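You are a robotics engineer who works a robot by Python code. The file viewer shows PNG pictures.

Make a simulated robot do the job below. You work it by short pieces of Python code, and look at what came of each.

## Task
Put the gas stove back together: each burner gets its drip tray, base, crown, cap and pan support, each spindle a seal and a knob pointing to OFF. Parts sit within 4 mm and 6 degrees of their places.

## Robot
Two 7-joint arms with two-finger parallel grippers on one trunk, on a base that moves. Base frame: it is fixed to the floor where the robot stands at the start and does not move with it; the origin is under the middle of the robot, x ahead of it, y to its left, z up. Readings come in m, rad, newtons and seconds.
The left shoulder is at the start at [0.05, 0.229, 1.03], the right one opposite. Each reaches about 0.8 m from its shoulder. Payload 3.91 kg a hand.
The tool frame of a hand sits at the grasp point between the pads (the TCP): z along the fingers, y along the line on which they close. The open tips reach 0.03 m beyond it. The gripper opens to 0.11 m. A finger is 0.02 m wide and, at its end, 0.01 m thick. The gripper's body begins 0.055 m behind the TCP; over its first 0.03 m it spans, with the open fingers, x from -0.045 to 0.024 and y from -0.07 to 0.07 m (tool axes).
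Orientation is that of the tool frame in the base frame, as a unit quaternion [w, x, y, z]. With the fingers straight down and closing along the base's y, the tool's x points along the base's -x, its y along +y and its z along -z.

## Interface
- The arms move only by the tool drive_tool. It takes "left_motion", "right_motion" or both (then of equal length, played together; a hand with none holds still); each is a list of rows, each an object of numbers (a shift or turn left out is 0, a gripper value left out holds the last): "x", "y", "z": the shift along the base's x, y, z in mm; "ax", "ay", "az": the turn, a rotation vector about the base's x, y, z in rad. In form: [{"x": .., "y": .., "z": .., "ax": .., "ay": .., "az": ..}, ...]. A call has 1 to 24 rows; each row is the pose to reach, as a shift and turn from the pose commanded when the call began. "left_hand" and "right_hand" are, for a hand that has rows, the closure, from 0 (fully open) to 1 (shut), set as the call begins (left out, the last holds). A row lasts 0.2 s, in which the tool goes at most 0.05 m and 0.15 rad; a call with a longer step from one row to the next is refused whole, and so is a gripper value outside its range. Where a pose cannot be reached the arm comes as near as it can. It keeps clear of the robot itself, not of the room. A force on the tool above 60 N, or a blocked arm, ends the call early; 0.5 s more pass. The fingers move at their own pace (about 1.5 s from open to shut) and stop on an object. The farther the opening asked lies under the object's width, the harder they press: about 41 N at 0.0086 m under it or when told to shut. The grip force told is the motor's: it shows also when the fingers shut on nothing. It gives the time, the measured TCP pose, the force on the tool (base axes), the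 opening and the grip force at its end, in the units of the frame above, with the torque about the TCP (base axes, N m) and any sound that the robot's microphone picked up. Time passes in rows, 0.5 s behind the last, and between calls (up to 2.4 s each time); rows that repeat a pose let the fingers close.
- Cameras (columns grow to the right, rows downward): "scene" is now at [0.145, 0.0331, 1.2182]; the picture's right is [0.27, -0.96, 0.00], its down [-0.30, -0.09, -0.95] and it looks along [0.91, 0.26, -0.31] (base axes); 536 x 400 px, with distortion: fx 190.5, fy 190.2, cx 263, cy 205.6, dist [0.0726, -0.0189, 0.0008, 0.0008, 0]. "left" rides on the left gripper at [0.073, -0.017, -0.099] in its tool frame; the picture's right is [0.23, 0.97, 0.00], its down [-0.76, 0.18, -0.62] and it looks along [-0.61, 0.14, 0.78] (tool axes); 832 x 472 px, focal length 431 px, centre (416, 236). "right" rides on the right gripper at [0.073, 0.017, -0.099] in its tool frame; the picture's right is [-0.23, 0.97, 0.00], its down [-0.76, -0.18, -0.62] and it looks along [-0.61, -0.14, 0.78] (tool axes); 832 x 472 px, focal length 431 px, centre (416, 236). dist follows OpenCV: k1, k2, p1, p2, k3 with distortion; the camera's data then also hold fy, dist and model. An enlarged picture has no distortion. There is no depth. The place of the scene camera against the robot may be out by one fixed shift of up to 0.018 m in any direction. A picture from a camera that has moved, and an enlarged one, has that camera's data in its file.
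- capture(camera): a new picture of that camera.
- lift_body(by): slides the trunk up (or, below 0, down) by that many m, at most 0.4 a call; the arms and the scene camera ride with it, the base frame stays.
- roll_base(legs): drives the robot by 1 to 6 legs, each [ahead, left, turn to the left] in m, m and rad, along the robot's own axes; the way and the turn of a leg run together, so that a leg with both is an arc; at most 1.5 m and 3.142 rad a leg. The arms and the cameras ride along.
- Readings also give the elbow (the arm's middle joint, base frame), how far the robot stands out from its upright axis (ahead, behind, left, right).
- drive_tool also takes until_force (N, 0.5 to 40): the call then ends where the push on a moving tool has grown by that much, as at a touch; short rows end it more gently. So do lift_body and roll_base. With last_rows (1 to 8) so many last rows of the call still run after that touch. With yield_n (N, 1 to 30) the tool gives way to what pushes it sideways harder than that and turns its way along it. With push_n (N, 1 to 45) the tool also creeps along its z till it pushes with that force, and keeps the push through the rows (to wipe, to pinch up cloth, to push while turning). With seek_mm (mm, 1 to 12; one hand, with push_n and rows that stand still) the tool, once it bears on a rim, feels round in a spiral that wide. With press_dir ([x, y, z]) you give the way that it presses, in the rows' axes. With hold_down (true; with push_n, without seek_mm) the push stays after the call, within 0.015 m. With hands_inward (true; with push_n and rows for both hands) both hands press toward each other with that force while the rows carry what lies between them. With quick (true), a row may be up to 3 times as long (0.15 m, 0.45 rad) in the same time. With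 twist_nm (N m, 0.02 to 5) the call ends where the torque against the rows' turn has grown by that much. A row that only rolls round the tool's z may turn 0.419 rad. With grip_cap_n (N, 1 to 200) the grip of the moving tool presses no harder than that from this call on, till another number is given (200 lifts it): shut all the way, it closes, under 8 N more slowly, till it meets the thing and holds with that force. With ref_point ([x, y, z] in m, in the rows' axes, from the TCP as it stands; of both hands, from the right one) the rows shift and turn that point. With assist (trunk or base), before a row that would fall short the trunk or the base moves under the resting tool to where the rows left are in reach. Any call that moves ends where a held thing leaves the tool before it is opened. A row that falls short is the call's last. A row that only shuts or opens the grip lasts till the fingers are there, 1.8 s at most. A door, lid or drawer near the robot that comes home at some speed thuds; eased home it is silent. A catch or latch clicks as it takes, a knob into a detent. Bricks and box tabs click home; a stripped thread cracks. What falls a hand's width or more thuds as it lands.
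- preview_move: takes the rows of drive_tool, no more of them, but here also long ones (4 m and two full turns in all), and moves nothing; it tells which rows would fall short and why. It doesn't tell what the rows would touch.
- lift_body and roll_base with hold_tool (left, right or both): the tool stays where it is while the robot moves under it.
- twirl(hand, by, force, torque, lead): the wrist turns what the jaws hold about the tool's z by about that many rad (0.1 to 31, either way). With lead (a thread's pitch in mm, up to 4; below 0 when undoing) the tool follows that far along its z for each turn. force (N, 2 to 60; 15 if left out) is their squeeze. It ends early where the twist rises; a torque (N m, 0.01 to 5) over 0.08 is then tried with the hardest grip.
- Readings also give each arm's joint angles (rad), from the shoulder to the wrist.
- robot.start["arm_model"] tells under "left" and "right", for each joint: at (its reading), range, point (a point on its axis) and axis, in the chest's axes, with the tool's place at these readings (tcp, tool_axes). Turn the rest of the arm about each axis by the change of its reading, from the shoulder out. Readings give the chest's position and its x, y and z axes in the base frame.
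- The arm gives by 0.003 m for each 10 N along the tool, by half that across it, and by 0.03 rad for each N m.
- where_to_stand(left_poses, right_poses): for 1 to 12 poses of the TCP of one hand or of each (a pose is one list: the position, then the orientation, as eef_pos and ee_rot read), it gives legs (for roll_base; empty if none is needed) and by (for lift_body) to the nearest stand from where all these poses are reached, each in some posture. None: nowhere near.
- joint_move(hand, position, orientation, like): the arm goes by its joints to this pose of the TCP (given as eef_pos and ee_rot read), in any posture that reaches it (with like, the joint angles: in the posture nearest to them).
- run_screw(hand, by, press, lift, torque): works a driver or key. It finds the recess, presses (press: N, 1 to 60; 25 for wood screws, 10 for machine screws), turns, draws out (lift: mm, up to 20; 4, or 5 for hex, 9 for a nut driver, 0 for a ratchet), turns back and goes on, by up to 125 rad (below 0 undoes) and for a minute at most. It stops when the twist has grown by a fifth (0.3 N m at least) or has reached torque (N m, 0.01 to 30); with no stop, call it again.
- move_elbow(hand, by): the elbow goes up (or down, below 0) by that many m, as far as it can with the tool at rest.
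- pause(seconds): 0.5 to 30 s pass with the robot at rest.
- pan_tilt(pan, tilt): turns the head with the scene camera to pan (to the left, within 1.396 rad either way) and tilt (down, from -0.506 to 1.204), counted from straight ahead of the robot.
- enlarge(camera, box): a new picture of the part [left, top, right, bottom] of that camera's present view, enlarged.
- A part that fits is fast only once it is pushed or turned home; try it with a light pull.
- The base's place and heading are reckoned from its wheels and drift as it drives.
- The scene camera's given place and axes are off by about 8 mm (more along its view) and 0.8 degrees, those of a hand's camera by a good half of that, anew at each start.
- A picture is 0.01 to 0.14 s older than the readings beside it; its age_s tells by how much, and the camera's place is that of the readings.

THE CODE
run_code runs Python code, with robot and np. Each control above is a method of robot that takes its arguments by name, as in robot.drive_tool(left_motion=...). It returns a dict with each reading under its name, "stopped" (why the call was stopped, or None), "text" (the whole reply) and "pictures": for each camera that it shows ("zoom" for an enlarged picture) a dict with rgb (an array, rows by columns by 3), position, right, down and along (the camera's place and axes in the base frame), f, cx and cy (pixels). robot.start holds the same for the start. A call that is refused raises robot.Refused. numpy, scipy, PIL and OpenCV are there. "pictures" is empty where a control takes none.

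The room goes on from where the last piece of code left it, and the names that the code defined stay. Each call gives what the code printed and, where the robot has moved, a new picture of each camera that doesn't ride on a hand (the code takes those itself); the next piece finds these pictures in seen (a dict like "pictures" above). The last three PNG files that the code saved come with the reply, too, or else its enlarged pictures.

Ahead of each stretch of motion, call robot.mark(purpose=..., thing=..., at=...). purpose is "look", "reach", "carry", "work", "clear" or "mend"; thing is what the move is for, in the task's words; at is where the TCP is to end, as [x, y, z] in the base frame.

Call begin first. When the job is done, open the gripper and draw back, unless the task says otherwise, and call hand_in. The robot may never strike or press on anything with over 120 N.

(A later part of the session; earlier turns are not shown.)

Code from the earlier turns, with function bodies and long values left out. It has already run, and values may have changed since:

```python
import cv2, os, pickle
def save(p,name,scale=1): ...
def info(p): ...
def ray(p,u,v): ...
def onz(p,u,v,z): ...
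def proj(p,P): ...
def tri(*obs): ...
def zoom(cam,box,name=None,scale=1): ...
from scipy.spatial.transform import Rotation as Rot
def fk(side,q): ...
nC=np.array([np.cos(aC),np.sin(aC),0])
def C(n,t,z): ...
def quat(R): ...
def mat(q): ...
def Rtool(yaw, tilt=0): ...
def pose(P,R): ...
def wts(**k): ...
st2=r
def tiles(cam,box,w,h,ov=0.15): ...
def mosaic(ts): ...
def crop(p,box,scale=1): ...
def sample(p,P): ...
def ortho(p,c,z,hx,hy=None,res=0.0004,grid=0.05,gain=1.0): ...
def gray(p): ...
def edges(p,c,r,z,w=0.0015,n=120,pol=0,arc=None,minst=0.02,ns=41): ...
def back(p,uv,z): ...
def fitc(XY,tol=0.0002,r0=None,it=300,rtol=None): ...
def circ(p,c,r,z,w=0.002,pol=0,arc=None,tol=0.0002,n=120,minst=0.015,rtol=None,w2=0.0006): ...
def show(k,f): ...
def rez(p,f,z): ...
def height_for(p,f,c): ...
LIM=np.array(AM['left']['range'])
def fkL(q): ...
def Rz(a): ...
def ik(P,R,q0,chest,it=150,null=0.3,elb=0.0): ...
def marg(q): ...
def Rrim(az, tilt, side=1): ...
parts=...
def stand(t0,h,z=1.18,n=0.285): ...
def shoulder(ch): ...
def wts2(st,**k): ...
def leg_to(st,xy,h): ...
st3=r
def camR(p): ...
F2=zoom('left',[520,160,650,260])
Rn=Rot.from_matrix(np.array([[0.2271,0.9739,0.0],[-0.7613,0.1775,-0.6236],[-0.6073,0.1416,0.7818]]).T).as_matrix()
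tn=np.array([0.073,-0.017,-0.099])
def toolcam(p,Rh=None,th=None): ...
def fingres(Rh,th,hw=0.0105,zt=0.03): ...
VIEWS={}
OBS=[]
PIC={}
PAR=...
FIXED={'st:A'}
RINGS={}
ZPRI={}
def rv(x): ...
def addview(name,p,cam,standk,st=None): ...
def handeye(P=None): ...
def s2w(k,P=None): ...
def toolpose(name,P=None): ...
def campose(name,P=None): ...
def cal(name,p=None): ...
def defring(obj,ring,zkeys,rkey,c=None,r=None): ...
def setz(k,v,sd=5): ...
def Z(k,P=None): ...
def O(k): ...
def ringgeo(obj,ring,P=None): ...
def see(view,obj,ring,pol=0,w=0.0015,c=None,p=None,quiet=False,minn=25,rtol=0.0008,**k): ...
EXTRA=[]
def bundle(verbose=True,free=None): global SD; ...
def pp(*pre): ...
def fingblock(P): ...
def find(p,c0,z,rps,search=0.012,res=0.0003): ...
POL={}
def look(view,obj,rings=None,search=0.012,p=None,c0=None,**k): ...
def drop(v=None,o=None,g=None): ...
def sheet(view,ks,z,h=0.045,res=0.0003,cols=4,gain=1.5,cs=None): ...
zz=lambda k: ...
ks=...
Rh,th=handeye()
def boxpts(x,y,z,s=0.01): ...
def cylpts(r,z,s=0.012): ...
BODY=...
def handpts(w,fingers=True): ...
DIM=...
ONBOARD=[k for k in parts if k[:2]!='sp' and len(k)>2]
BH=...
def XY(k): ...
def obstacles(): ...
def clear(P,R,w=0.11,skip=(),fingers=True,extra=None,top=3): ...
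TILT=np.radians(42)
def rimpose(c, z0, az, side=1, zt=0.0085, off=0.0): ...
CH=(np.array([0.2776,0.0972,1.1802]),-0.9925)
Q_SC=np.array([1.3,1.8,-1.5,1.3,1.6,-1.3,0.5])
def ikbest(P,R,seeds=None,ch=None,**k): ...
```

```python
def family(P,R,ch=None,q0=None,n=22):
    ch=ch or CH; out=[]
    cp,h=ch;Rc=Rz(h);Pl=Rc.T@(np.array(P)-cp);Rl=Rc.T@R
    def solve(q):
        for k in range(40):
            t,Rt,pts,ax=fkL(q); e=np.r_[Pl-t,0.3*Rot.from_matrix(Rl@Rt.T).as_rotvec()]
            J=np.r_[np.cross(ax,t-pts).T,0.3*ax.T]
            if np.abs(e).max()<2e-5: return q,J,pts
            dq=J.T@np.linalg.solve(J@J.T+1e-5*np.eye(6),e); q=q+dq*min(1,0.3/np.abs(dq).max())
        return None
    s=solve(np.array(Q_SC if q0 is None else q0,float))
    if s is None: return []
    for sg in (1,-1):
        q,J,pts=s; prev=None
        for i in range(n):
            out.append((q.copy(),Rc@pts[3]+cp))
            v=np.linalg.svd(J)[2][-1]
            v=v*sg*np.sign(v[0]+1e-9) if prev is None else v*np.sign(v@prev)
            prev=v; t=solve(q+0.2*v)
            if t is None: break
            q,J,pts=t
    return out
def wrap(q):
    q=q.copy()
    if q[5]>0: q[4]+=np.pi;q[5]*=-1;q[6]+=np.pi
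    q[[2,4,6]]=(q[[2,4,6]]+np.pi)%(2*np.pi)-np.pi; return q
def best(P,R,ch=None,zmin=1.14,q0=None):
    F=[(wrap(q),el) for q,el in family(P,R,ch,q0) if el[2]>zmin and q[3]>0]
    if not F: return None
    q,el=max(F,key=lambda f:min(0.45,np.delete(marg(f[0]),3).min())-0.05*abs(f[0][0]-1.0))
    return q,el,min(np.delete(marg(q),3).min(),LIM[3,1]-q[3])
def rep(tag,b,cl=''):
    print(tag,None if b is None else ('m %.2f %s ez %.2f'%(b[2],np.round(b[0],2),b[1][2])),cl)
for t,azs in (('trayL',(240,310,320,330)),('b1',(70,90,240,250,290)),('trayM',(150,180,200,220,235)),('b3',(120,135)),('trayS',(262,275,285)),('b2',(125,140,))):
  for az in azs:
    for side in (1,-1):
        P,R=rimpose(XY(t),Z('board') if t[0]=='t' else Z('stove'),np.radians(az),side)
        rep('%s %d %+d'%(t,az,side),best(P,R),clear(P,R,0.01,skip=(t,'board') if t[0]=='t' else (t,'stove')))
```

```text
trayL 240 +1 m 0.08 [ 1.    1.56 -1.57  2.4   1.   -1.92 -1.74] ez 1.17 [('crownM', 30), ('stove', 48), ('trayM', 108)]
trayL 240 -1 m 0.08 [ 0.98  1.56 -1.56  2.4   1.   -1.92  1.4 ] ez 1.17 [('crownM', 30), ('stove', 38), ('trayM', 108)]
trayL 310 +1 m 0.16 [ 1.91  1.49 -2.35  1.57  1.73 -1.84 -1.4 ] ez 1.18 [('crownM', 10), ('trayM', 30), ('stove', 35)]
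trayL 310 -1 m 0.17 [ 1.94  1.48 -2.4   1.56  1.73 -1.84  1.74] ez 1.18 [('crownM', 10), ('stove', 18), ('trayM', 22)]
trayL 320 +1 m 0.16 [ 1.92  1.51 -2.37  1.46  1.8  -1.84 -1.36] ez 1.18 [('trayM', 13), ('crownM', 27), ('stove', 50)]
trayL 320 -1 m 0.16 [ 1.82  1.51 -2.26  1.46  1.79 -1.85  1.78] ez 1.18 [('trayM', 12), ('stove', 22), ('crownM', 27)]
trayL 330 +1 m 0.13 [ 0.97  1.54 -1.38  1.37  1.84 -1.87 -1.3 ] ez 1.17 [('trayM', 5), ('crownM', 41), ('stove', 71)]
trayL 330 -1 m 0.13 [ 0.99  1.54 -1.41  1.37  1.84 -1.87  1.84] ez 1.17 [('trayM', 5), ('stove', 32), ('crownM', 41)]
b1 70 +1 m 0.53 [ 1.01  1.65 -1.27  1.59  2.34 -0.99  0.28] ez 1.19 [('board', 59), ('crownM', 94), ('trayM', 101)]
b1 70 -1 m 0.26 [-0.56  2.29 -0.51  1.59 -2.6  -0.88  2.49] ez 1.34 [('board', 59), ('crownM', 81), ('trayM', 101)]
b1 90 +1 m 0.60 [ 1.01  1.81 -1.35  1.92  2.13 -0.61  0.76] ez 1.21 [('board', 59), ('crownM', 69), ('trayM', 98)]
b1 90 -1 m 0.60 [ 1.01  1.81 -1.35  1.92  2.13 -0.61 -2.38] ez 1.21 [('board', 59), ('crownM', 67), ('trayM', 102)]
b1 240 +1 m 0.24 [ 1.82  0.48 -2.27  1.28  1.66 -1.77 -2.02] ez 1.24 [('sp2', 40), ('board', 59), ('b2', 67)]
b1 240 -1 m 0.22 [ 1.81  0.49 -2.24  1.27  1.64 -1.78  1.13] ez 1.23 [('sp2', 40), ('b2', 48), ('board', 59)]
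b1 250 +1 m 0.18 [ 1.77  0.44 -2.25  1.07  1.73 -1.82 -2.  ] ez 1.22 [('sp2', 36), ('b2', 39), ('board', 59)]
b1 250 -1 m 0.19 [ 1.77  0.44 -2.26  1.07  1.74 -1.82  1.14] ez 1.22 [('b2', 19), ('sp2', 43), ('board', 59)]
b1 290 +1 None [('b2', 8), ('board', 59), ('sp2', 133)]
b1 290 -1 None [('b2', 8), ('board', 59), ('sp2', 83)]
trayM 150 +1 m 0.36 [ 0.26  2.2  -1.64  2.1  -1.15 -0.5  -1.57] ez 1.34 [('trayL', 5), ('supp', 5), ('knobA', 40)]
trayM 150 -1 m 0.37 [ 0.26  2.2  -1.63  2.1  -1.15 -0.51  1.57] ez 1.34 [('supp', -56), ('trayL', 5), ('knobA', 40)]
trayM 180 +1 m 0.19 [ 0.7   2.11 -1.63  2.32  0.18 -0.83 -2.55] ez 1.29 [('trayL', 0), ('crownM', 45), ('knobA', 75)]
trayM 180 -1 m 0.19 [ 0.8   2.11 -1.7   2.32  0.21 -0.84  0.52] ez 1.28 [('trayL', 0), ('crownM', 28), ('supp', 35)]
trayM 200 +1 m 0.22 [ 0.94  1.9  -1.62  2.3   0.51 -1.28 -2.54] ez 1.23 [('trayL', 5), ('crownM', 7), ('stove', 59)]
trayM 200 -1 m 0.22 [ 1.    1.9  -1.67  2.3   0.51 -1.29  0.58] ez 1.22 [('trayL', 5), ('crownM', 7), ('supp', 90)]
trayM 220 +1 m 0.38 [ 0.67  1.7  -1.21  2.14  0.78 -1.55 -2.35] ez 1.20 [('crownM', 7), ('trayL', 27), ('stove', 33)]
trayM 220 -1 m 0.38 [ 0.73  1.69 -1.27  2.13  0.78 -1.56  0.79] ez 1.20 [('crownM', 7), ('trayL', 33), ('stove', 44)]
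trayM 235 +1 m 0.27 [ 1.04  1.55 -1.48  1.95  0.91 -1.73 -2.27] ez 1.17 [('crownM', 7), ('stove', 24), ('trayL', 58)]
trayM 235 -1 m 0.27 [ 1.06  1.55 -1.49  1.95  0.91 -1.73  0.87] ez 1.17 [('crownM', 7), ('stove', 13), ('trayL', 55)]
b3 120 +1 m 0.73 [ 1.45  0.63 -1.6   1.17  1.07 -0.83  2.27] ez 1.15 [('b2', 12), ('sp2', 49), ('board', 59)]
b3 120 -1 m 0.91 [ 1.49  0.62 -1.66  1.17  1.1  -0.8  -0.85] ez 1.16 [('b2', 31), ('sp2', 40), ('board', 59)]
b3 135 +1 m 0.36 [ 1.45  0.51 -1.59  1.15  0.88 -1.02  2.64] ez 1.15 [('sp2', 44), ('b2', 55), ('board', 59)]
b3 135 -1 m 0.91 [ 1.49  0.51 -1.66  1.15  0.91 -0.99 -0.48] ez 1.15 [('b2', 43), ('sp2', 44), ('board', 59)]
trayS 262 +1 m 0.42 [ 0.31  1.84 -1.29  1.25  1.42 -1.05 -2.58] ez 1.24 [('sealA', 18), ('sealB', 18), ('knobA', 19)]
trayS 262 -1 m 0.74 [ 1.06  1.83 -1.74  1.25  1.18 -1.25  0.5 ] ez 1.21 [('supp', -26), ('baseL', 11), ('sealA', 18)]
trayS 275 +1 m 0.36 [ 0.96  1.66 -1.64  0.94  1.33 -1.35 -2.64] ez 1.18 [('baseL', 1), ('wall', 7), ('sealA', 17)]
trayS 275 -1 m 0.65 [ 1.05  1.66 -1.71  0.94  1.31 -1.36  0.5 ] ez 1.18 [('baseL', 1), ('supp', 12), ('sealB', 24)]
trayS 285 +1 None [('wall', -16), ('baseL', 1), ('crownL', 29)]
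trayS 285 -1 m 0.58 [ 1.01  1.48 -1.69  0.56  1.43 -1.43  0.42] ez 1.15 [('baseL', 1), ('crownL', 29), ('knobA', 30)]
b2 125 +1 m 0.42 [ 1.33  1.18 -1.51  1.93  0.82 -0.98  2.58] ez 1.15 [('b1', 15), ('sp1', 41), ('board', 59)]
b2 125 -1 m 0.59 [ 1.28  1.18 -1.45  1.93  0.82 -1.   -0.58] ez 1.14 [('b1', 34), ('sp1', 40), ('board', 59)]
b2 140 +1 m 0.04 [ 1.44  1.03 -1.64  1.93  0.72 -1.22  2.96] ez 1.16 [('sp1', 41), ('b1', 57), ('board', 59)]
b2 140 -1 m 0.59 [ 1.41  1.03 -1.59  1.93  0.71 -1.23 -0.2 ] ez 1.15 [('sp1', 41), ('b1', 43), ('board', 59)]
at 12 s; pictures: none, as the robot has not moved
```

```python
from scipy.spatial.transform import Slerp
STATE=dict(st=st3,stand='A',n=3)
def cur():
    s=STATE['st']
    if 'pose' in STATE: return STATE['pose']
    return np.array(s['left_eef_pos']),mat(s['left_ee_rot'])
def plan(wps,start=None,win=1.6):
    # wps: (P,R[,speed]) ; speed 1 = 47 mm or 0.14 rad a row
    P0,R0=start or cur(); Ps=[P0];Rs=[R0];T=[0]
    for w in wps:
        P=np.array(w[0],float);R=Rs[-1] if w[1] is None else w[1];v=w[2] if len(w)>2 else 1
        c=max(np.linalg.norm(P-Ps[-1])/0.047,Rot.from_matrix(R@Rs[-1].T).magnitude()/0.14,1e-3)/v
        Ps.append(P);Rs.append(R);T.append(T[-1]+c)
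    T=np.array(T);Ps=np.array(Ps);sl=Slerp(T,Rot.from_matrix(np.array(Rs)))
    N=max(1,int(np.ceil(T[-1]+win))); out=[]
    for i in range(1,N+1):
        t=(T[-1]+win)*i/N; ts=np.clip(np.linspace(t-win,t,15),0,T[-1])
        out.append((np.stack([np.interp(ts,T,Ps[:,k]) for k in range(3)],1).mean(0),sl(ts).mean().as_matrix()))
    return out
def rows(path,start=None):
    P0,R0=start or cur(); out=[]
    for P,R in path:
        d=(P-P0)*1e3;a=Rot.from_matrix(R@R0.T).as_rotvec()
        out.append(dict(x=round(float(d[0]),2),y=round(float(d[1]),2),z=round(float(d[2]),2),ax=round(float(a[0]),5),ay=round(float(a[1]),5),az=round(float(a[2]),5)))
    return out
def check(path,w=0.11,skip=(),extra=None,fingers=True):
    m={}
    for i,(P,R) in enumerate(path):
        for k,d in clear(P,R,w,skip,fingers,extra,top=4):
            if k not in m or d<m[k][0]: m[k]=(d,i+1)
    print(len(path),'rows; nearest',sorted(m.items(),key=lambda x:x[1])[:5])
def prev(path):
    rs=rows(path)
    if len(rs)>24: rs=[rs[i] for i in np.linspace(0,len(rs)-1,24).round().astype(int)]
    r=robot.preview_move(left_motion=rs); print('preview:',r['text']); return r
STATE['pose']=toolpose('L3')[::-1]
for az in (245,255,310):
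    Pg,Rg=rimpose(O('trayL'),Z('board'),np.radians(az),-1 if az<300 else 1)
    pre=Pg-0.03*Rg[:,2]
    path=plan([(pre+[0,0,0.07],Rg),(pre,Rg,0.6),(Pg,Rg,0.4)]); check(path,0.02,skip=('trayL','board'))
    r=prev(path)
print(r.keys())
```

```text
14 rows; nearest [('crownM', (23, 12)), ('stove', (29, 12)), ('trayM', (102, 14)), ('sp1', (109, 11)), ('b1', (148, 9))]
preview: every row is in reach
15 rows; nearest [('crownM', (6, 13)), ('stove', (21, 13)), ('trayM', (94, 15)), ('b1', (101, 12)), ('sp1', (103, 14))]
preview: every row is in reach
18 rows; nearest [('crownM', (10, 16)), ('trayM', (29, 18)), ('stove', (31, 16)), ('b1', (94, 15)), ('capL', (102, 18))]
preview: every row is in reach
dict_keys(['stopped', 'text', 'every row is in reach', 'pictures'])
at 12 s; pictures: scene
```

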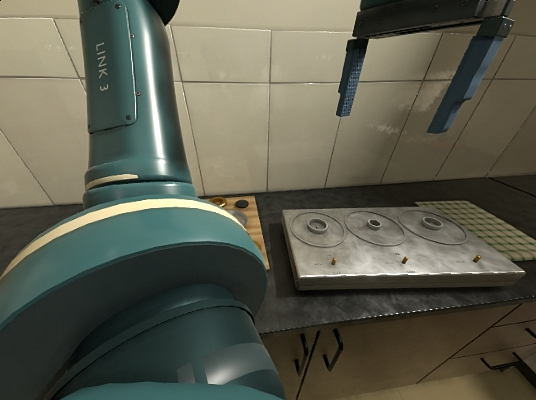

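```python
def simq(path,q=None,ch=None):
    s=STATE['st']; q=np.array(s['left_joint angles']) if q is None else q
    ch=ch or (np.array(s['chest position']),s['robot x, y, heading'][2]); mm=9;ez=9;emax=0
    for P,R in path:
        q,e,el=ik(P,R,q,ch,it=14,null=0.1); mm=min(mm,np.delete(marg(q),3).min());ez=min(ez,el[2]);emax=max(emax,e)
    print('model: end q',np.round(q,2),'margin %.2f lowest elbow %.2f err %.3f'%(mm,ez,emax)); return q
def brief(r):
    print('stopped',r['stopped'],'| pos',r['left_eef_pos'],'F',r['left_force'],'T',r['left_torque'],'w',r['left_gripper_width'],'gf',r['left_gripper_force'])
    print('   q',r['left_joint angles'],'elbow',r['left_elbow'],'chest',r['chest position'],'t',r['t'])
    known=('t:','left_','right_','trunk','robot x','stands','chest','head')
    for l in r['text'].split('\n'):
        if not l.startswith(known): print('   >>',l)
def run(path,grip=None,**k):
    start=cur(); r=None
    for i in range(0,len(path),24):
        seg=path[i:i+24]; a=dict(left_motion=rows(seg,start),**k)
        if grip is not None and i==0: a['left_hand']=float(grip)
        r=robot.drive_tool(**a); start=seg[-1]
        if r['stopped']: break
    STATE['st']=r; brief(r)
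    Pm,Rm=np.array(r['left_eef_pos']),mat(r['left_ee_rot'])
    dp=Pm-start[0];da=Rot.from_matrix(Rm@start[1].T).as_rotvec()
    print('   off aim mm',np.round(dp*1e3,1),'mrad',np.round(da*1e3,1))
    if r['stopped'] or np.linalg.norm(dp)>0.002 or k.get('push_n') or k.get('yield_n'): STATE['pose']=(Pm,Rm)
    else: STATE['pose']=(0.5*(start[0]+Pm),rv(0.6*da)@start[1])
    return r
def clo(w): return float(np.clip(1-w/0.11,0,1))
def snap(box=None,w=277,h=157):
    STATE['n']+=1; name='L%d'%STATE['n']
    p=mosaic(tiles('left',box or [0,0,832,400],w,h,0.08))
    addview(name,p,'left',STATE['stand'],STATE['st']); print('view',name,p['rgb'].shape); return name
def sync(v): STATE['pose']=toolpose(v)[::-1]
Pg,Rg=rimpose(O('trayL'),Z('board'),np.radians(243),-1)
pre=Pg-0.03*Rg[:,2]
path=plan([(pre+[0,0,0.055],Rg)]); check(path,0.02); simq(path+plan([(pre,Rg),(Pg,Rg)],path[-1]))
robot.mark(purpose='reach',thing='large drip tray',at=[float(x) for x in Pg])
r=run(path,grip=clo(0.012))
v=snap(); save(crop(PIC[v],[0,0,*PIC[v]['rgb'].shape[1::-1]],0.55),'a.png')
```

```text
11 rows; nearest [('stove', (60, 11)), ('crownM', (60, 11)), ('trayL', (66, 11)), ('board', (72, 11)), ('sp1', (142, 8))]
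model: end q [-0.71  2.05 -0.06  2.36  1.25 -1.48  1.62] margin 0.13 lowest elbow 1.27 err 0.000
stopped None | pos [0.7438, 0.1591, 0.9856] F [-0.1, -0.2, -0.3] T [0.03, 0.0, -0.01] w 0.0126 gf 0.1
   q [-0.379, 2.115, -0.072, 2.461, 1.499, -1.606, 1.525] elbow [0.7614, 0.261, 1.3218] chest [0.2768, 0.0972, 1.1802] t 15.0
   >> left joints allow a turn about the tool's z of: [4.538, -1.396]
   off aim mm [-3.   1.9 -0.9] mrad [1.6 2.9 1.2]
view L4 (1201, 2499, 3)
at 15 s; pictures: scene, a.png
```

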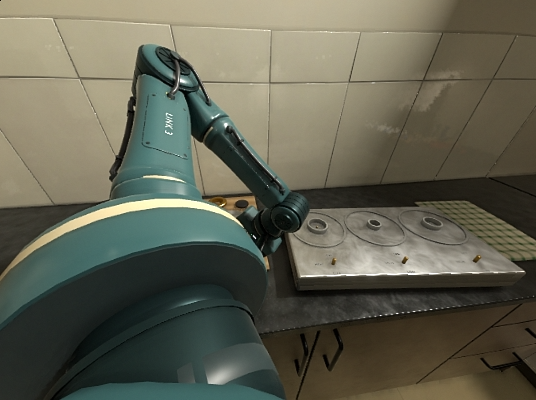

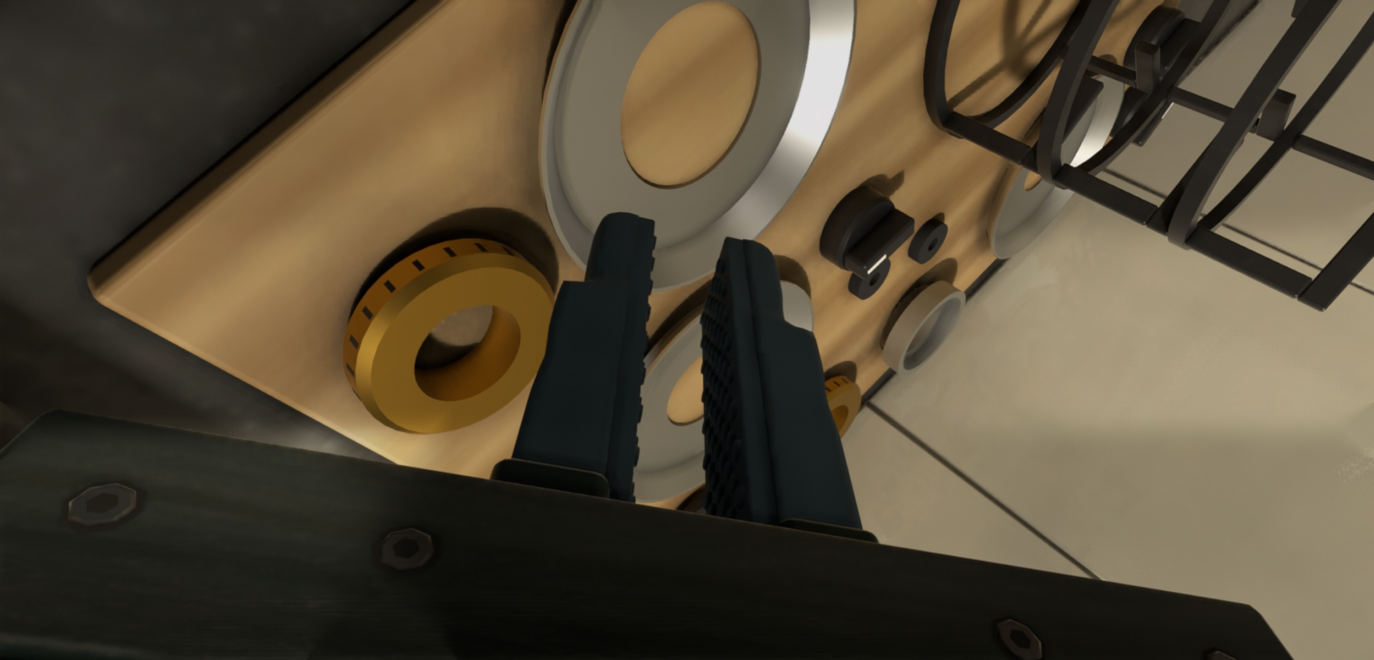

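```python
setz('floor',0.0015,0.3)
for t,r_ in (('trayL',0.0316),('trayM',0.0256),('trayS',0.0196)): defring(t,'floor',['board','floor'],'trayfloor',None,0.056);POL[(t,'floor')]=0
def overlay(view,items,box=None,scale=1,name='a.png',p=None,gain=1.3,tool=None):
    p=cal(view,p)
    a=np.linspace(0,2*np.pi,90,endpoint=False); UV=[]
    for it in items:
        if isinstance(it,np.ndarray): UV.append(proj(p,it));continue
        c,z,r=ringgeo(*it) if isinstance(it[0],str) else it
        UV.append(proj(p,np.c_[c[0]+r*np.cos(a),c[1]+r*np.sin(a),0*a+z]))
    UV=np.vstack(UV)
    if box is None:
        H,W=p['rgb'].shape[:2]; box=[max(0,UV[:,0].min()-80),max(0,UV[:,1].min()-80),min(W,UV[:,0].max()+80),min(H,UV[:,1].max()+80)]
        scale=min(2.0,1000/(box[2]-box[0]),800/(box[3]-box[1]))
    box=[int(b) for b in box]
    q=crop(p,box,scale); im=np.ascontiguousarray((255*(q['rgb']/255.)**(1/gain)).astype(np.uint8))
    for u,v in (UV-box[:2])*scale: cv2.circle(im,(int(round(u*8)),int(round(v*8))),8,(255,0,0),-1,cv2.LINE_AA,3)
    save(im,name)
look('L4','trayL',['out','in'],w=0.0012);look('L4','crownM');look('L4','baseL');look('L4','sealB');look('L2','trayL',['floor'],w=0.001);look('L2','trayM',['floor'],w=0.001)
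bundle();pp('cam:l','st','o:tray','z:','r:tray','v:L')
overlay('L4',[('trayL','out'),('trayL','in'),('trayL','floor'),('crownM','in'),('baseL','out'),('sealB','out')])
```

```text
L4 trayL out not found 23
L4 trayL in d [-4.74 -1.61] dr -2.08 n 32 rms 0.04
L4 crownM in d [-5.49  1.81] dr -0.52 n 93 rms 0.04
L4 baseL out d [-13.89  -7.38] dr -0.83 n 55 rms 0.06
L4 baseL in d [-14.    -7.25] dr -0.87 n 104 rms 0.07
L4 sealB out d [-11.2   -6.96] dr -0.51 n 114 rms 0.06
L4 sealB in d [-10.97  -6.57] dr -0.24 n 120 rms 0.05
L2 trayL floor d [-0.   -0.08] dr 0.26 n 115 rms 0.05
L2 trayM floor d [-0.1  -0.14] dr 0.14 n 112 rms 0.06
hand-eye [-4.04  2.18  0.54  2.46  2.46 -7.75] +- [0.45 0.21 0.74 0.75 0.84 1.29]
worst [(np.float64(2.4), 'z:board'), (np.float64(1.1), 'cam:right'), (np.float64(1.0), 'z:seal'), (np.float64(0.9), 'cam:left'), (np.float64(0.9), 'cam:scene')]
cam:left [-4.04  2.18  0.54  2.46  2.46 -7.75] +- [0.45 0.21 0.74 0.75 0.84 1.29]
st:0 [ 0.98 -0.39  8.91] +- [0.72 0.89 1.06]
st:A [0. 0. 0.] +- 0
v:L2 [ 0.01  0.11  0.05 -0.17 -0.28  0.16] +- [0.44 0.44 0.41 0.66 0.68 0.76]
v:L3 [-0.29  0.25 -0.11  0.15  0.4   0.28] +- [0.4  0.42 0.41 0.75 0.75 0.69]
z:stove [933.95] +- [1.7]
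z:board [871.86] +- [0.94]
z:collar [16.] +- [1.44]
z:tray [12.86] +- [0.27]
z:sp [20.] +- 0
o:trayL [795.29 253.16] +- [0.7  0.54]
r:trayout [69.17] +- [0.14]
r:trayin [67.07] +- [0.13]
o:trayM [952.8  237.01] +- [0.88 0.6 ]
o:trayS [1006.05  553.5 ] +- [1.16 0.98]
z:crown [17.41] +- [0.31]
z:base [23.38] +- [0.34]
z:seal [7.] +- [0.32]
v:L4 [ 0.29 -0.23  0.23  0.49  0.03 -0.2 ] +- [0.4  0.42 0.44 0.66 0.71 0.71]
z:floor [1.43] +- [0.25]
r:trayfloor [56.93] +- [0.12]
at 15 s; pictures: a.png
```

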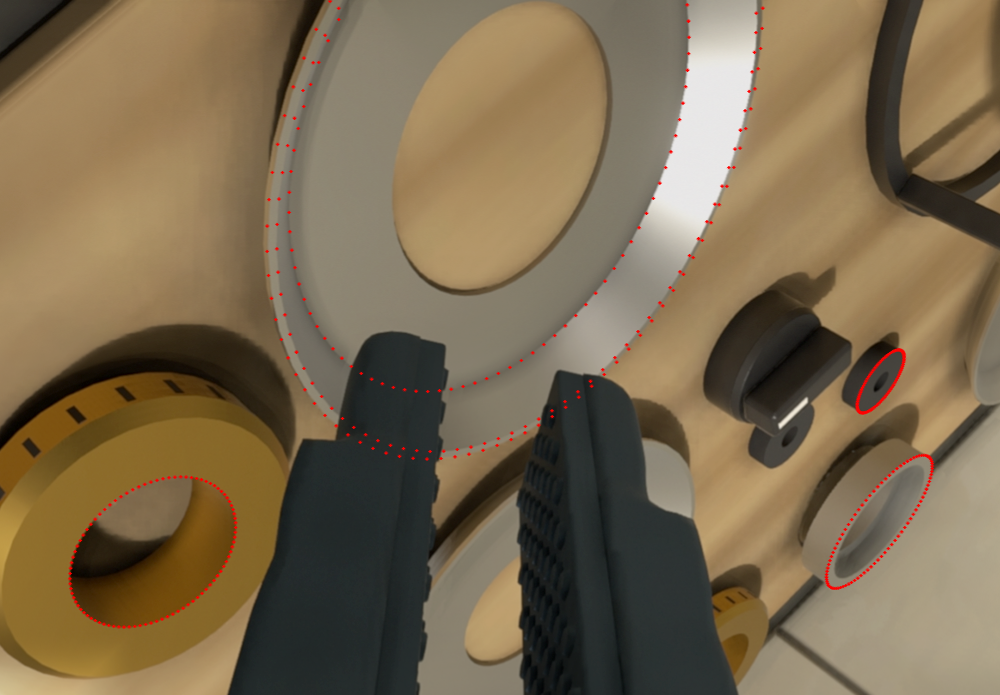

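```python
ZPRI['z:board']=(872,20);ZPRI['z:stove']=(934,20)
look('L4','trayL',['out','in','floor'],w=0.001,search=0.003);look('L4','trayM',['in'],w=0.001,search=0.003)
bundle();pp('cam:l','o:trayL','z:','r:tray','f:')
F3=zoom('left',[340,110,480,190]);save(F3,'a.png')
def rimpose(c,z0,az,side=-1,zt=0.0085,off=0.0):
    u=np.array([np.cos(az),np.sin(az),0]);R=Rrim(az,TILT,side)
    rm=(PAR['r:trayout'][0]+PAR['r:trayin'][0])/2e3
    tip=np.r_[c,z0]+u*(rm-(Z('tray')-zt)*np.tan(TILT))+[0,0,zt]
    return tip-0.03*R[:,2]-side*off*R[:,1],R
sync('L4')
Pg,Rg=rimpose(O('trayL'),Z('board'),np.radians(243),-1)
pre=Pg-0.024*Rg[:,2]+[0,0,0.002]
path=plan([(pre,Rg,0.6)]); check(path,0.012); prev(path+plan([(Pg,Rg)],path[-1]))
r=run(path)
v=snap([100,0,700,300],208,118)
look(v,'trayL',['in','out','floor'],w=0.001,search=0.005);look(v,'crownM',search=0.005);look(v,'baseL',search=0.008)
bundle();pp('cam:l','o:trayL','z:','r:tray','f:','v:'+v)
overlay(v,[('trayL','out'),('trayL','in'),('trayL','floor')],name='b.png')
```

```text
L4 trayL out d [-0.02 -0.59] dr -0.76 n 44 rms 0.07
L4 trayL in d [ 0.06 -0.07] dr -0.06 n 33 rms 0.04
L4 trayL floor d [-0.24 -0.17] dr -0.07 n 55 rms 0.09
L4 trayM in not found 11
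hand-eye [-4.02  2.33  0.58  2.46  2.6  -5.91] +- [0.45 0.2  0.74 0.75 0.83 1.22]
worst [(np.float64(1.4), ('L4', 'trayL', 'out')), (np.float64(1.2), 'cam:right'), (np.float64(1.1), ('L4', 'trayL', 'floor')), (np.float64(0.9), ('L4', 'baseL', 'out')), (np.float64(0.9), 'cam:scene')]
cam:left [-4.02  2.33  0.58  2.46  2.6  -5.91] +- [0.45 0.2  0.74 0.75 0.83 1.22]
f:hw [ 9.7  29.22 55.64] +- [0.14 0.86 0.34]
z:stove [932.66] +- [1.79]
z:board [870.44] +- [0.93]
z:collar [15.99] +- [1.5]
z:tray [12.83] +- [0.25]
z:sp [20.] +- 0
o:trayL [796.28 253.79] +- [0.68 0.54]
r:trayout [69.21] +- [0.13]
r:trayin [67.24] +- [0.13]
z:crown [17.61] +- [0.3]
z:base [23.98] +- [0.31]
z:seal [7.64] +- [0.29]
z:floor [1.43] +- [0.25]
r:trayfloor [57.14] +- [0.11]
4 rows; nearest [('board', (17, 4)), ('trayL', (20, 4)), ('crownM', (27, 4)), ('stove', (36, 4))]
preview: every row is in reach
stopped None | pos [0.7548, 0.1628, 0.9216] F [0.3, -0.8, -0.2] T [-0.01, 0.0, 0.0] w 0.0126 gf 0.0
   q [-0.716, 2.072, 0.014, 2.372, 1.311, -1.517, 1.627] elbow [0.7879, 0.2369, 1.2805] chest [0.2768, 0.0973, 1.1802] t 16.2
   >> left joints allow a turn about the tool's z of: [4.712, -1.396]
   off aim mm [ 4.1 -1.5  0.5] mrad [ 2.2 -5.7 -0. ]
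view L5 (1200, 2400, 3)
L5 trayL in d [3.3  1.01] dr 1.24 n 33 rms 0.05
L5 trayL out d [2.7  0.09] dr 0.14 n 54 rms 0.09
L5 trayL floor d [2.65 0.41] dr 0.61 n 56 rms 0.09
L5 crownM in not found 13
L5 baseL out d [4.12 1.38] dr 0.08 n 60 rms 0.08
L5 baseL in d [4.26 1.49] dr 0.08 n 96 rms 0.08
hand-eye [-3.89  2.28  0.54  1.83  1.89 -5.45] +- [0.43 0.18 0.69 0.6  0.75 1.03]
worst [(np.float64(1.5), ('L5', 'trayL', 'in')), (np.float64(1.3), ('L4', 'trayL', 'floor')), (np.float64(1.2), ('L5', 'trayL', 'floor')), (np.float64(1.2), 'v:L4'), (np.float64(1.2), 'cam:right')]
cam:left [-3.89  2.28  0.54  1.83  1.89 -5.45] +- [0.43 0.18 0.69 0.6  0.75 1.03]
f:hw [ 9.7  29.19 55.66] +- [0.14 0.86 0.33]
z:stove [933.3] +- [1.72]
z:board [871.15] +- [0.73]
z:collar [16.] +- [1.5]
z:tray [12.67] +- [0.25]
z:sp [20.] +- 0
o:trayL [797.02 253.37] +- [0.59 0.46]
r:trayout [69.09] +- [0.11]
r:trayin [67.22] +- [0.11]
z:crown [17.56] +- [0.3]
z:base [24.08] +- [0.27]
z:seal [7.73] +- [0.27]
z:floor [1.48] +- [0.25]
r:trayfloor [57.15] +- [0.09]
v:L5 [-1.04  0.37 -0.36  0.53 -0.22 -0.44] +- [0.31 0.31 0.35 0.6  0.56 0.55]
at 16 s; pictures: scene, a.png, b.png
```

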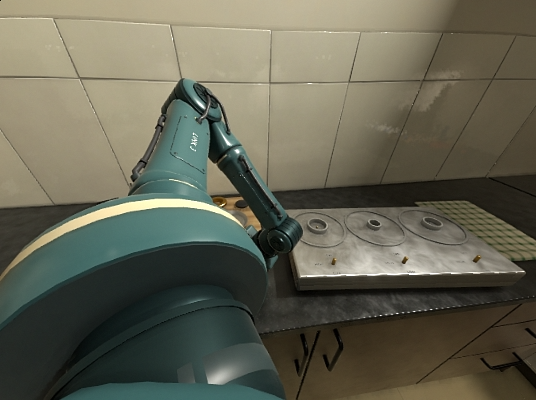

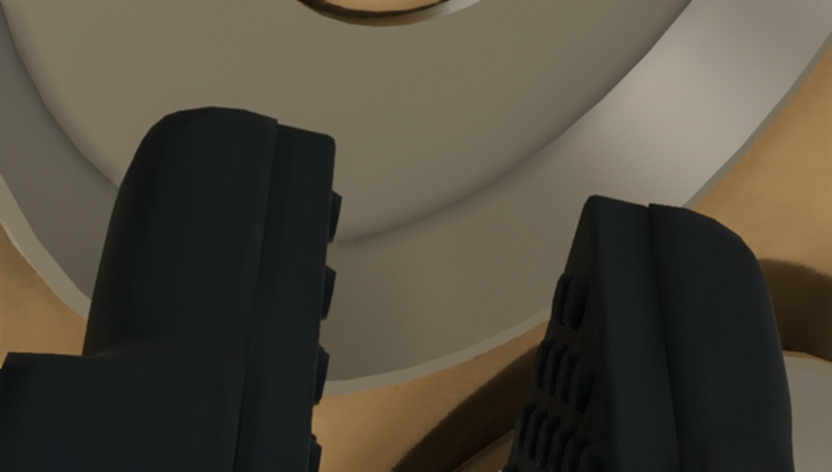

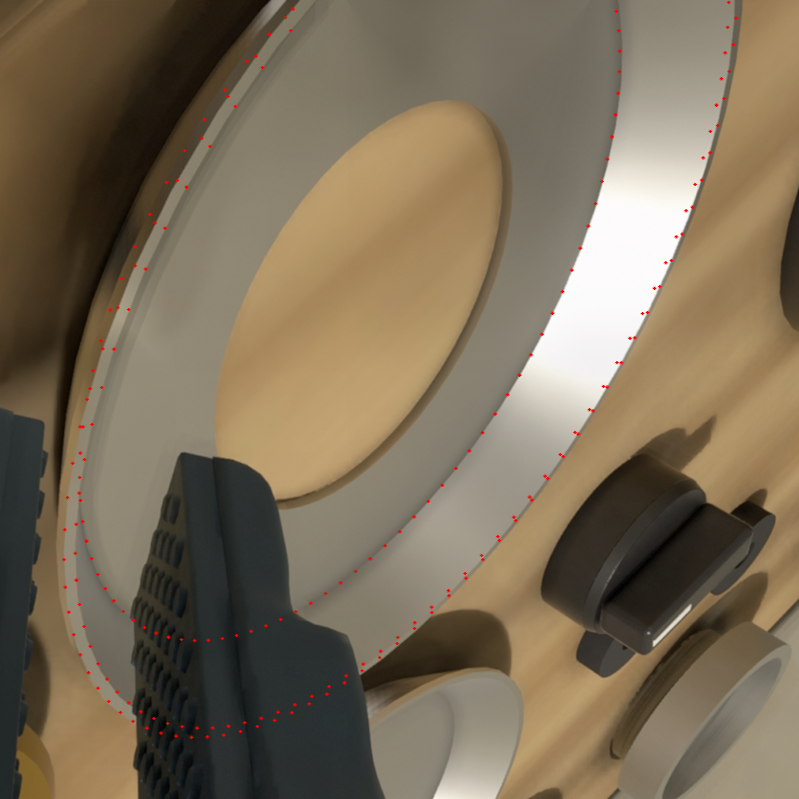

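```python
for v_,pos in (('L4',[0.7438, 0.1591, 0.9856]),('L5',[0.7548, 0.1628, 0.9216])):
    p=PIC[v_];Rt=camR(p)@Rn.T; print(v_,(p['position']-Rt@tn-pos)*1e3)
for q,pos in (([-0.379, 2.115, -0.072, 2.461, 1.499, -1.606, 1.525],[0.7438, 0.1591, 0.9856]),([-0.716, 2.072, 0.014, 2.372, 1.311, -1.517, 1.627],[0.7548, 0.1628, 0.9216])):
    print((Rz(-0.993)@fkL(q)[0]+[0.2768,0.0973,1.1802]-pos)*1e3)
Rh,th=handeye()
for u,v_ in ((336,137),(592,194)):
    o,d=ray(toolcam(F3,Rh,th),u,v_); print(o+d*(0.0097-o[0])/d[0],o+d*(0.0295-o[2])/d[2])
print(info(robot.capture(camera='left')['pictures']['left']),PIC['L5']['position'])
print(r['text'])
```

```text
L4 [ 0.8986 -2.0103  0.4411]
L5 [-1.593  -0.512  -0.8352]
[ 0.3083 -2.7957  0.8136]
[-2.0399 -1.6029  0.0075]
[ 0.0097 -0.0071  0.0291] [ 0.0095 -0.0071  0.0295]
[0.0097 0.0072 0.029 ] [0.0095 0.0073 0.0295]
{'position': array([0.6522, 0.1248, 0.9825]), 'right': array([0.1221, 0.7469, 0.6535]), 'down': array([ 0.5479, -0.5997,  0.5831]), 'along': array([ 0.8276,  0.287 , -0.4824]), 'f': 430.8, 'cx': 416.0, 'cy': 236.0, 'age_s': 0.029} [0.6522 0.1248 0.9825]
t: 16.2
left_eef_pos: [0.7548, 0.1628, 0.9216]
left_ee_rot: [0.086, 0.217, 0.907, 0.35]
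left_force: [0.3, -0.8, -0.2]
left_torque: [-0.01, 0.0, 0.0]
left_gripper_width: 0.0126
left_gripper_force: 0.0
left_joint angles: [-0.716, 2.072, 0.014, 2.372, 1.311, -1.517, 1.627]
left_elbow: [0.7879, 0.2369, 1.2805]
right_eef_pos: [0.4072, -0.2966, 1.3567]
right_ee_rot: [0.0, 0.477, 0.879, 0.001]
right_force: [-0.5, -0.7, -0.1]
right_torque: [-0.04, -0.04, -0.01]
right_gripper_width: 0.1099
right_gripper_force: 0.0
right_joint angles: [2.45, 0.36, -1.698, 1.218, -0.829, 2.009, -2.164]
right_elbow: [0.142, -0.2785, 1.4131]
left joints allow a turn about the tool's z of: [4.712, -1.396]
trunk travel left (down, up): [-0.4, 0.103]
robot x, y, heading: [0.2784, 0.0972, -0.992]
stands out: [0.45, 0.295, 0.576, 0.386]
chest position: [0.2768, 0.0973, 1.1802]
chest axes: [[0.5464, -0.8375, 0.0], [0.8375, 0.5464, 0.0], [0.0, 0.0, 1.0]]
head pan, tilt: [1.051, 0.599]
at 16 s; pictures: none, as the robot has not moved
```

```python
import inspect
def addview(name,p,cam,standk,st=None):
    Rc=camR(p);pos=np.array(p['position'],float)
    if cam=='left':
        Rt=Rc@Rn.T; pt=pos-Rt@tn
        if st is not None:
            pt=0.5*pt+0.5*np.array(st['left_eef_pos'])
            Rt=rv(0.12*Rot.from_matrix(mat(st['left_ee_rot'])@Rt.T).as_rotvec())@Rt
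        VIEWS[name]=dict(cam=cam,R=Rt,t=pt,stand=standk,st=st)
    else: VIEWS[name]=dict(cam=cam,R=Rc,t=pos,stand=standk)
    PAR['v:'+name]=np.zeros(6);PIC[name]=p
for v_,pos in (('L4',[0.7438, 0.1591, 0.9856]),('L5',[0.7548, 0.1628, 0.9216]),('L2',st2['left_eef_pos']),('L3',st3['left_eef_pos'])):
    p=PIC[v_];Rt=camR(p)@Rn.T; VIEWS[v_]['t']=0.5*(p['position']-Rt@tn)+0.5*np.array(pos)
VSD=np.array([.75]*3+[1.0]*3)
def bundle(verbose=True,free=None):
    used=set(['cam:left'])
    for v,o,g,_ in OBS:
        zk,rk=RINGS[(o,g)]; used|={'v:'+v,'cam:'+VIEWS[v]['cam'],'st:'+VIEWS[v]['stand'],'o:'+o,'r:'+rk}|{'z:'+k for k in zk}
    for ks,fn in EXTRA: used|=set(ks)
    keys=[k for k in PAR if k in used and k not in FIXED and (free is None or free(k))]
    idx={};n=0
    for k in keys: idx[k]=np.arange(n,n+len(PAR[k]));n+=len(PAR[k])
    blocks=[]
    for v,o,g,xy in OBS:
        zk,rk=RINGS[(o,g)]; ks=['v:'+v,'cam:'+VIEWS[v]['cam'],'st:'+VIEWS[v]['stand'],'o:'+o,'r:'+rk]+['z:'+k for k in zk]
        def fn(P,v=v,o=o,g=g,xy=xy):
            R,t=campose(v,P);c,z,r=ringgeo(o,g,P);d=xy@R.T;s=(z-t[2])/d[:,2]
            e=np.linalg.norm(t[:2]+d[:,:2]*s[:,None]-c,axis=1)-r
            return e*1e3/((0.08+0.4*s.mean())*(2.5 if VIEWS[v]['cam']=='scene' else 1))
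        blocks.append((ks,fn,(v,o,g)))
    for k in keys:
        if k[:2]=='v:':
            sd=VSD if VIEWS[k[2:]]['cam']=='left' else (np.array([1.]*6) if VIEWS[k[2:]]['cam']=='right' else np.array([2.5]*3+[2.]*3))
            blocks.append(([k],lambda P,k=k,sd=sd:P[k]/sd,k))
        elif k[:4]=='cam:': blocks.append(([k],lambda P,k=k:P[k]/(np.array([8.]*3+[10.]*3) if k=='cam:scene' else np.array([3.]*3+[5.]*3)),k))
        elif k[:3]=='st:': blocks.append(([k],lambda P,k=k:P[k]/np.array([5.,5,10]),k))
        elif k in ZPRI: blocks.append(([k],lambda P,k=k:(P[k]-ZPRI[k][0])/ZPRI[k][1],k))
    for ks,fn in EXTRA: blocks.append((ks,fn,'extra'))
    blocks=[b for b in blocks if any(k in idx for k in b[0])]
    for it in range(6):
        H=np.eye(n)*1e-6;g=np.zeros(n);res=[]
        for ks,fn,tag in blocks:
            r0=fn(PAR);cols=[];J=[]
            for k in dict.fromkeys(ks):
                if k not in idx: continue
                for j in range(len(PAR[k])):
                    PAR[k][j]+=1e-3;J.append((fn(PAR)-r0)/1e-3);PAR[k][j]-=1e-3;cols.append(idx[k][j])
            J=np.array(J).T; rms=np.sqrt((r0**2).mean()); w=1/(1+(rms/0.8)**2) if (it>=1 and isinstance(tag,tuple)) else 1
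            H[np.ix_(cols,cols)]+=w*J.T@J;g[cols]+=w*J.T@r0;res.append((float(rms),tag))
        dx=-np.linalg.solve(H,g)
        for k in keys: PAR[k]+=dx[idx[k]]
        if it>=1 and np.abs(dx).max()<0.02: break
    cov=np.linalg.inv(H); global SD
    SD={k:np.sqrt(np.diag(cov)[idx[k]]) for k in keys}
    if verbose:
        if 'cam:left' in SD: print('hand-eye',np.round(PAR['cam:left'],2),'+-',np.round(SD['cam:left'],2))
        print('worst',[(round(a,1),b) for a,b in sorted(res,key=lambda x:-x[0])[:4]])
def near_arc(view,obj,half=75,far=False):
    d=campose(view)[1][:2]-O(obj); a=np.degrees(np.arctan2(d[1],d[0]))+(180 if far else 0); return (a-half,a+half)
for t,r_ in (('trayL',0.032),('trayM',0.026),('trayS',0.020)): defring(t,'hole',['board','floor'],t+'hole',None,r_)
for v_ in ('L4','L5'): drop(v_,'trayL','out');drop(v_,'trayL','in')
bundle()
for v_ in ('L4','L5'):
    see(v_,'trayL','hole',arc=near_arc(v_,'trayL',85),w=0.0015,rtol=0.001)
    see(v_,'trayL','floor',w=0.001,tol=0.0003,n=200)
    see(v_,'trayL','in',pol=1,w=0.0008,tol=0.0003,n=200,arc=near_arc(v_,'trayL',110))
    see(v_,'trayL','out',pol=-1,w=0.0008,tol=0.0003,n=200)
bundle();pp('cam:l','o:trayL','z:','r:tray','f:','v:L')
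overlay('L5',[('trayL','out'),('trayL','in'),('trayL','floor'),('trayL','hole')],name='b.png')
```

```text
hand-eye [-4.11  2.32  1.1   2.27  2.07 -6.04] +- [0.48 0.21 0.87 0.72 0.91 1.22]
worst [(1.1, 'cam:right'), (0.9, ('L4', 'baseL', 'out')), (0.9, 'cam:scene'), (0.9, 'cam:left')]
L4 trayL hole d [0.07 0.17] dr -0.07 n 104 rms 0.04
L4 trayL floor d [-0.04  0.07] dr -0.02 n 106 rms 0.10
L4 trayL in d [ 0.27 -0.07] dr -0.14 n 69 rms 0.06
L4 trayL out d [-0.63 -0.66] dr -0.25 n 66 rms 0.12
L5 trayL hole d [-0.02  0.05] dr -0.07 n 101 rms 0.04
L5 trayL floor d [-0.13 -0.01] dr 0.10 n 108 rms 0.12
L5 trayL in d [ 0.11 -0.08] dr -0.03 n 86 rms 0.06
L5 trayL out d [ 0.01 -0.56] dr -0.67 n 100 rms 0.09
hand-eye [-4.18  2.23  1.22  1.54  2.2  -6.05] +- [0.47 0.2  0.87 0.7  0.89 1.22]
worst [(3.8, ('L4', 'trayL', 'out')), (2.2, ('L5', 'trayL', 'out')), (1.1, 'cam:right'), (1.0, ('L4', 'baseL', 'out'))]
cam:left [-4.18  2.23  1.22  1.54  2.2  -6.05] +- [0.47 0.2  0.87 0.7  0.89 1.22]
f:hw [ 9.67 29.43 55.48] +- [0.14 0.87 0.36]
v:L2 [ 0.08  0.26  0.33 -0.83 -0.36  0.33] +- [0.71 0.71 0.63 0.76 0.81 0.93]
v:L3 [-0.23  0.29 -0.39  0.1   0.34  0.43] +- [0.59 0.64 0.64 0.91 0.93 0.81]
z:stove [933.67] +- [1.83]
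z:board [871.48] +- [1.]
z:collar [16.] +- [1.5]
z:tray [12.76] +- [0.25]
z:sp [20.] +- 0
o:trayL [796.46 252.91] +- [0.78 0.64]
r:trayout [69.08] +- [0.15]
r:trayin [67.04] +- [0.14]
z:crown [17.63] +- [0.3]
z:base [23.82] +- [0.28]
z:seal [7.51] +- [0.27]
v:L4 [ 0.85 -0.48  0.34  0.77  0.32 -0.05] +- [0.48 0.49 0.5  0.72 0.69 0.67]
z:floor [1.46] +- [0.25]
r:trayfloor [56.98] +- [0.13]
v:L5 [-0.65  0.26 -0.03  0.81 -0.13 -0.53] +- [0.48 0.5  0.57 0.71 0.69 0.67]
r:trayLhole [31.95] +- [0.08]
r:trayMhole [26.] +- 0
r:trayShole [20.] +- 0
at 16 s; pictures: b.png
```

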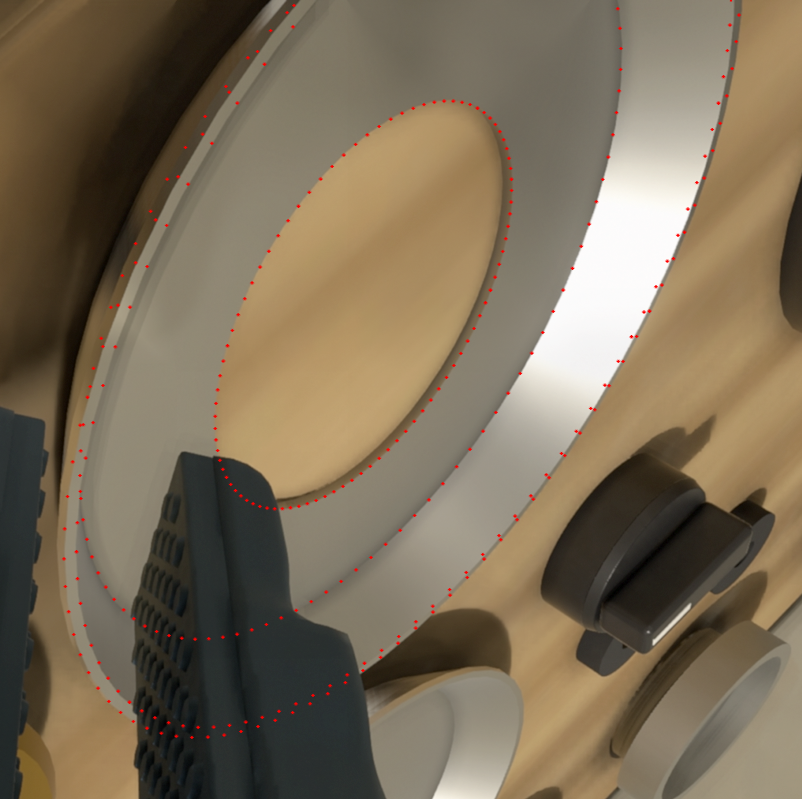

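```python
for v_ in ('L4','L5'): drop(v_,'trayL','out')
bundle(False); TILT=np.radians(41)
sync('L5')
Pg,Rg=rimpose(O('trayL'),Z('board'),np.radians(243),-1,zt=0.0089,off=0.0011)
path=plan([(Pg-0.013*Rg[:,2],Rg,0.2),(Pg,Rg,0.15)],win=1.0); check(path,0.007,skip=('trayL',))
r=run(path,grip=clo(0.007),until_force=6)
F4=zoom('left',[320,90,500,200]);save((255*(F4['rgb']/255.)**0.6).astype(np.uint8),'a.png')
```

```text
4 rows; nearest [('board', (0, 4)), ('crownM', (25, 1)), ('stove', (34, 1)), ('trayM', (108, 4))]
stopped None | pos [0.7586, 0.1765, 0.9037] F [-0.3, -0.2, -0.1] T [-0.01, 0.04, 0.02] w 0.0072 gf 0.0
   q [-0.702, 2.025, -0.075, 2.361, 1.22, -1.475, 1.613] elbow [0.7852, 0.2487, 1.2706] chest [0.2769, 0.0973, 1.1802] t 17.5
   >> left joints allow a turn about the tool's z of: [4.712, -1.571]
   off aim mm [ 0.4 -1.8 -0.3] mrad [-0.2 -7.2 -5.6]
at 17 s; pictures: scene, a.png
```

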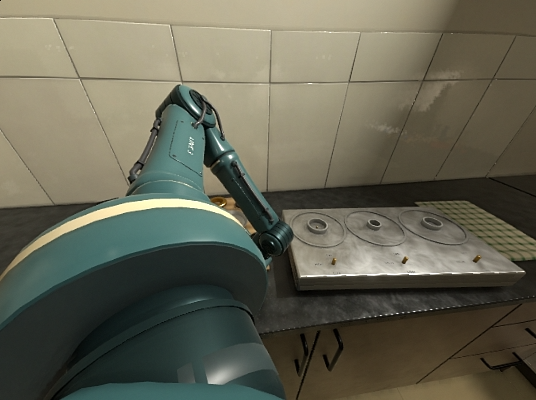

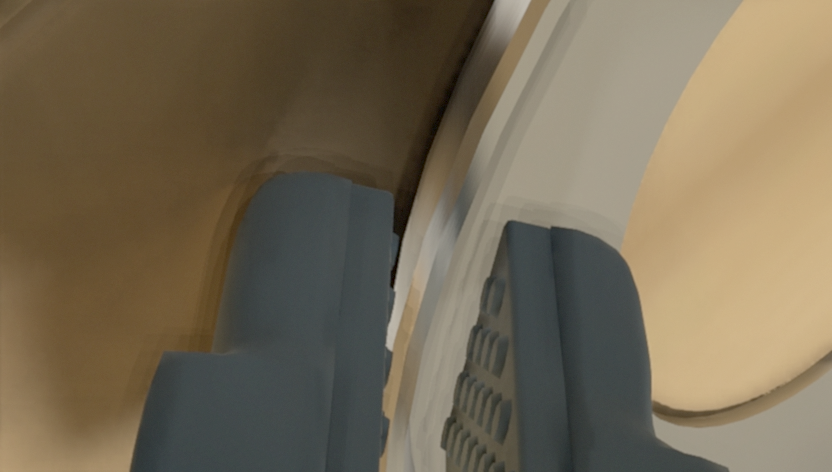

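```python
v=snap([300,0,720,300],208,118)
def seetray(v,t,w=0.0012,search=0.004):
    p=cal(v); c,_=find(p,O(t),ringgeo(t,'hole')[1],[(ringgeo(t,'hole')[2],0),(ringgeo(t,'floor')[2],0)],search)
    see(v,t,'hole',arc=near_arc(v,t,85),w=w,rtol=0.001,c=c)
    see(v,t,'floor',w=w,tol=0.0003,n=200,c=c)
    see(v,t,'in',pol=1,w=w*0.8,tol=0.0003,n=200,arc=near_arc(v,t,110),c=c)
seetray(v,'trayL');look(v,'baseL',search=0.005);look(v,'sealB',search=0.005);bundle();pp('v:'+v,'z:b')
R,t=toolpose(v); print('to go (tool axes)',R.T@(rimpose(O('trayL'),Z('board'),np.radians(243),-1,zt=0.0089,off=0.0011)[0]-t)*1e3, Rot.from_matrix(Rg@R.T).as_rotvec()*1e3)
print('lowest finger corner above board',((handpts(0.007)@R.T+t)[:,2].min()-Z('board'))*1e3)
```

```text
view L6 (1200, 1680, 3)
L6 trayL hole d [1.44 0.08] dr 0.20 n 88 rms 0.05
L6 trayL floor d [1.51 0.21] dr 0.42 n 107 rms 0.11
L6 trayL in d [ 1.54 -0.06] dr 0.36 n 71 rms 0.07
L6 baseL out d [4.67 2.11] dr 0.28 n 60 rms 0.09
L6 baseL in d [5.   2.29] dr 0.27 n 85 rms 0.09
L6 sealB out d [4.2  2.16] dr 0.17 n 46 rms 0.08
L6 sealB in d [4.63 2.66] dr 0.75 n 38 rms 0.08
hand-eye [-4.17  2.29  1.27  2.02  2.06 -6.19] +- [0.47 0.19 0.85 0.59 0.84 1.12]
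worst [(4.5, ('L6', 'sealB', 'in')), (1.1, ('L4', 'baseL', 'in')), (1.0, 'cam:right'), (1.0, ('L4', 'sealB', 'out'))]
z:board [872.06] +- [0.89]
z:base [23.38] +- [0.27]
v:L6 [-0.34  0.49 -0.38 -0.71 -0.09  0.31] +- [0.41 0.41 0.47 0.62 0.58 0.57]
to go (tool axes) [0.4439 0.7008 0.2637] [-0.3221  4.5859  6.6354]
lowest finger corner above board 0.15888211193115787
at 17 s; pictures: 205_zoom.png, 206_zoom.png, 207_zoom.png
```

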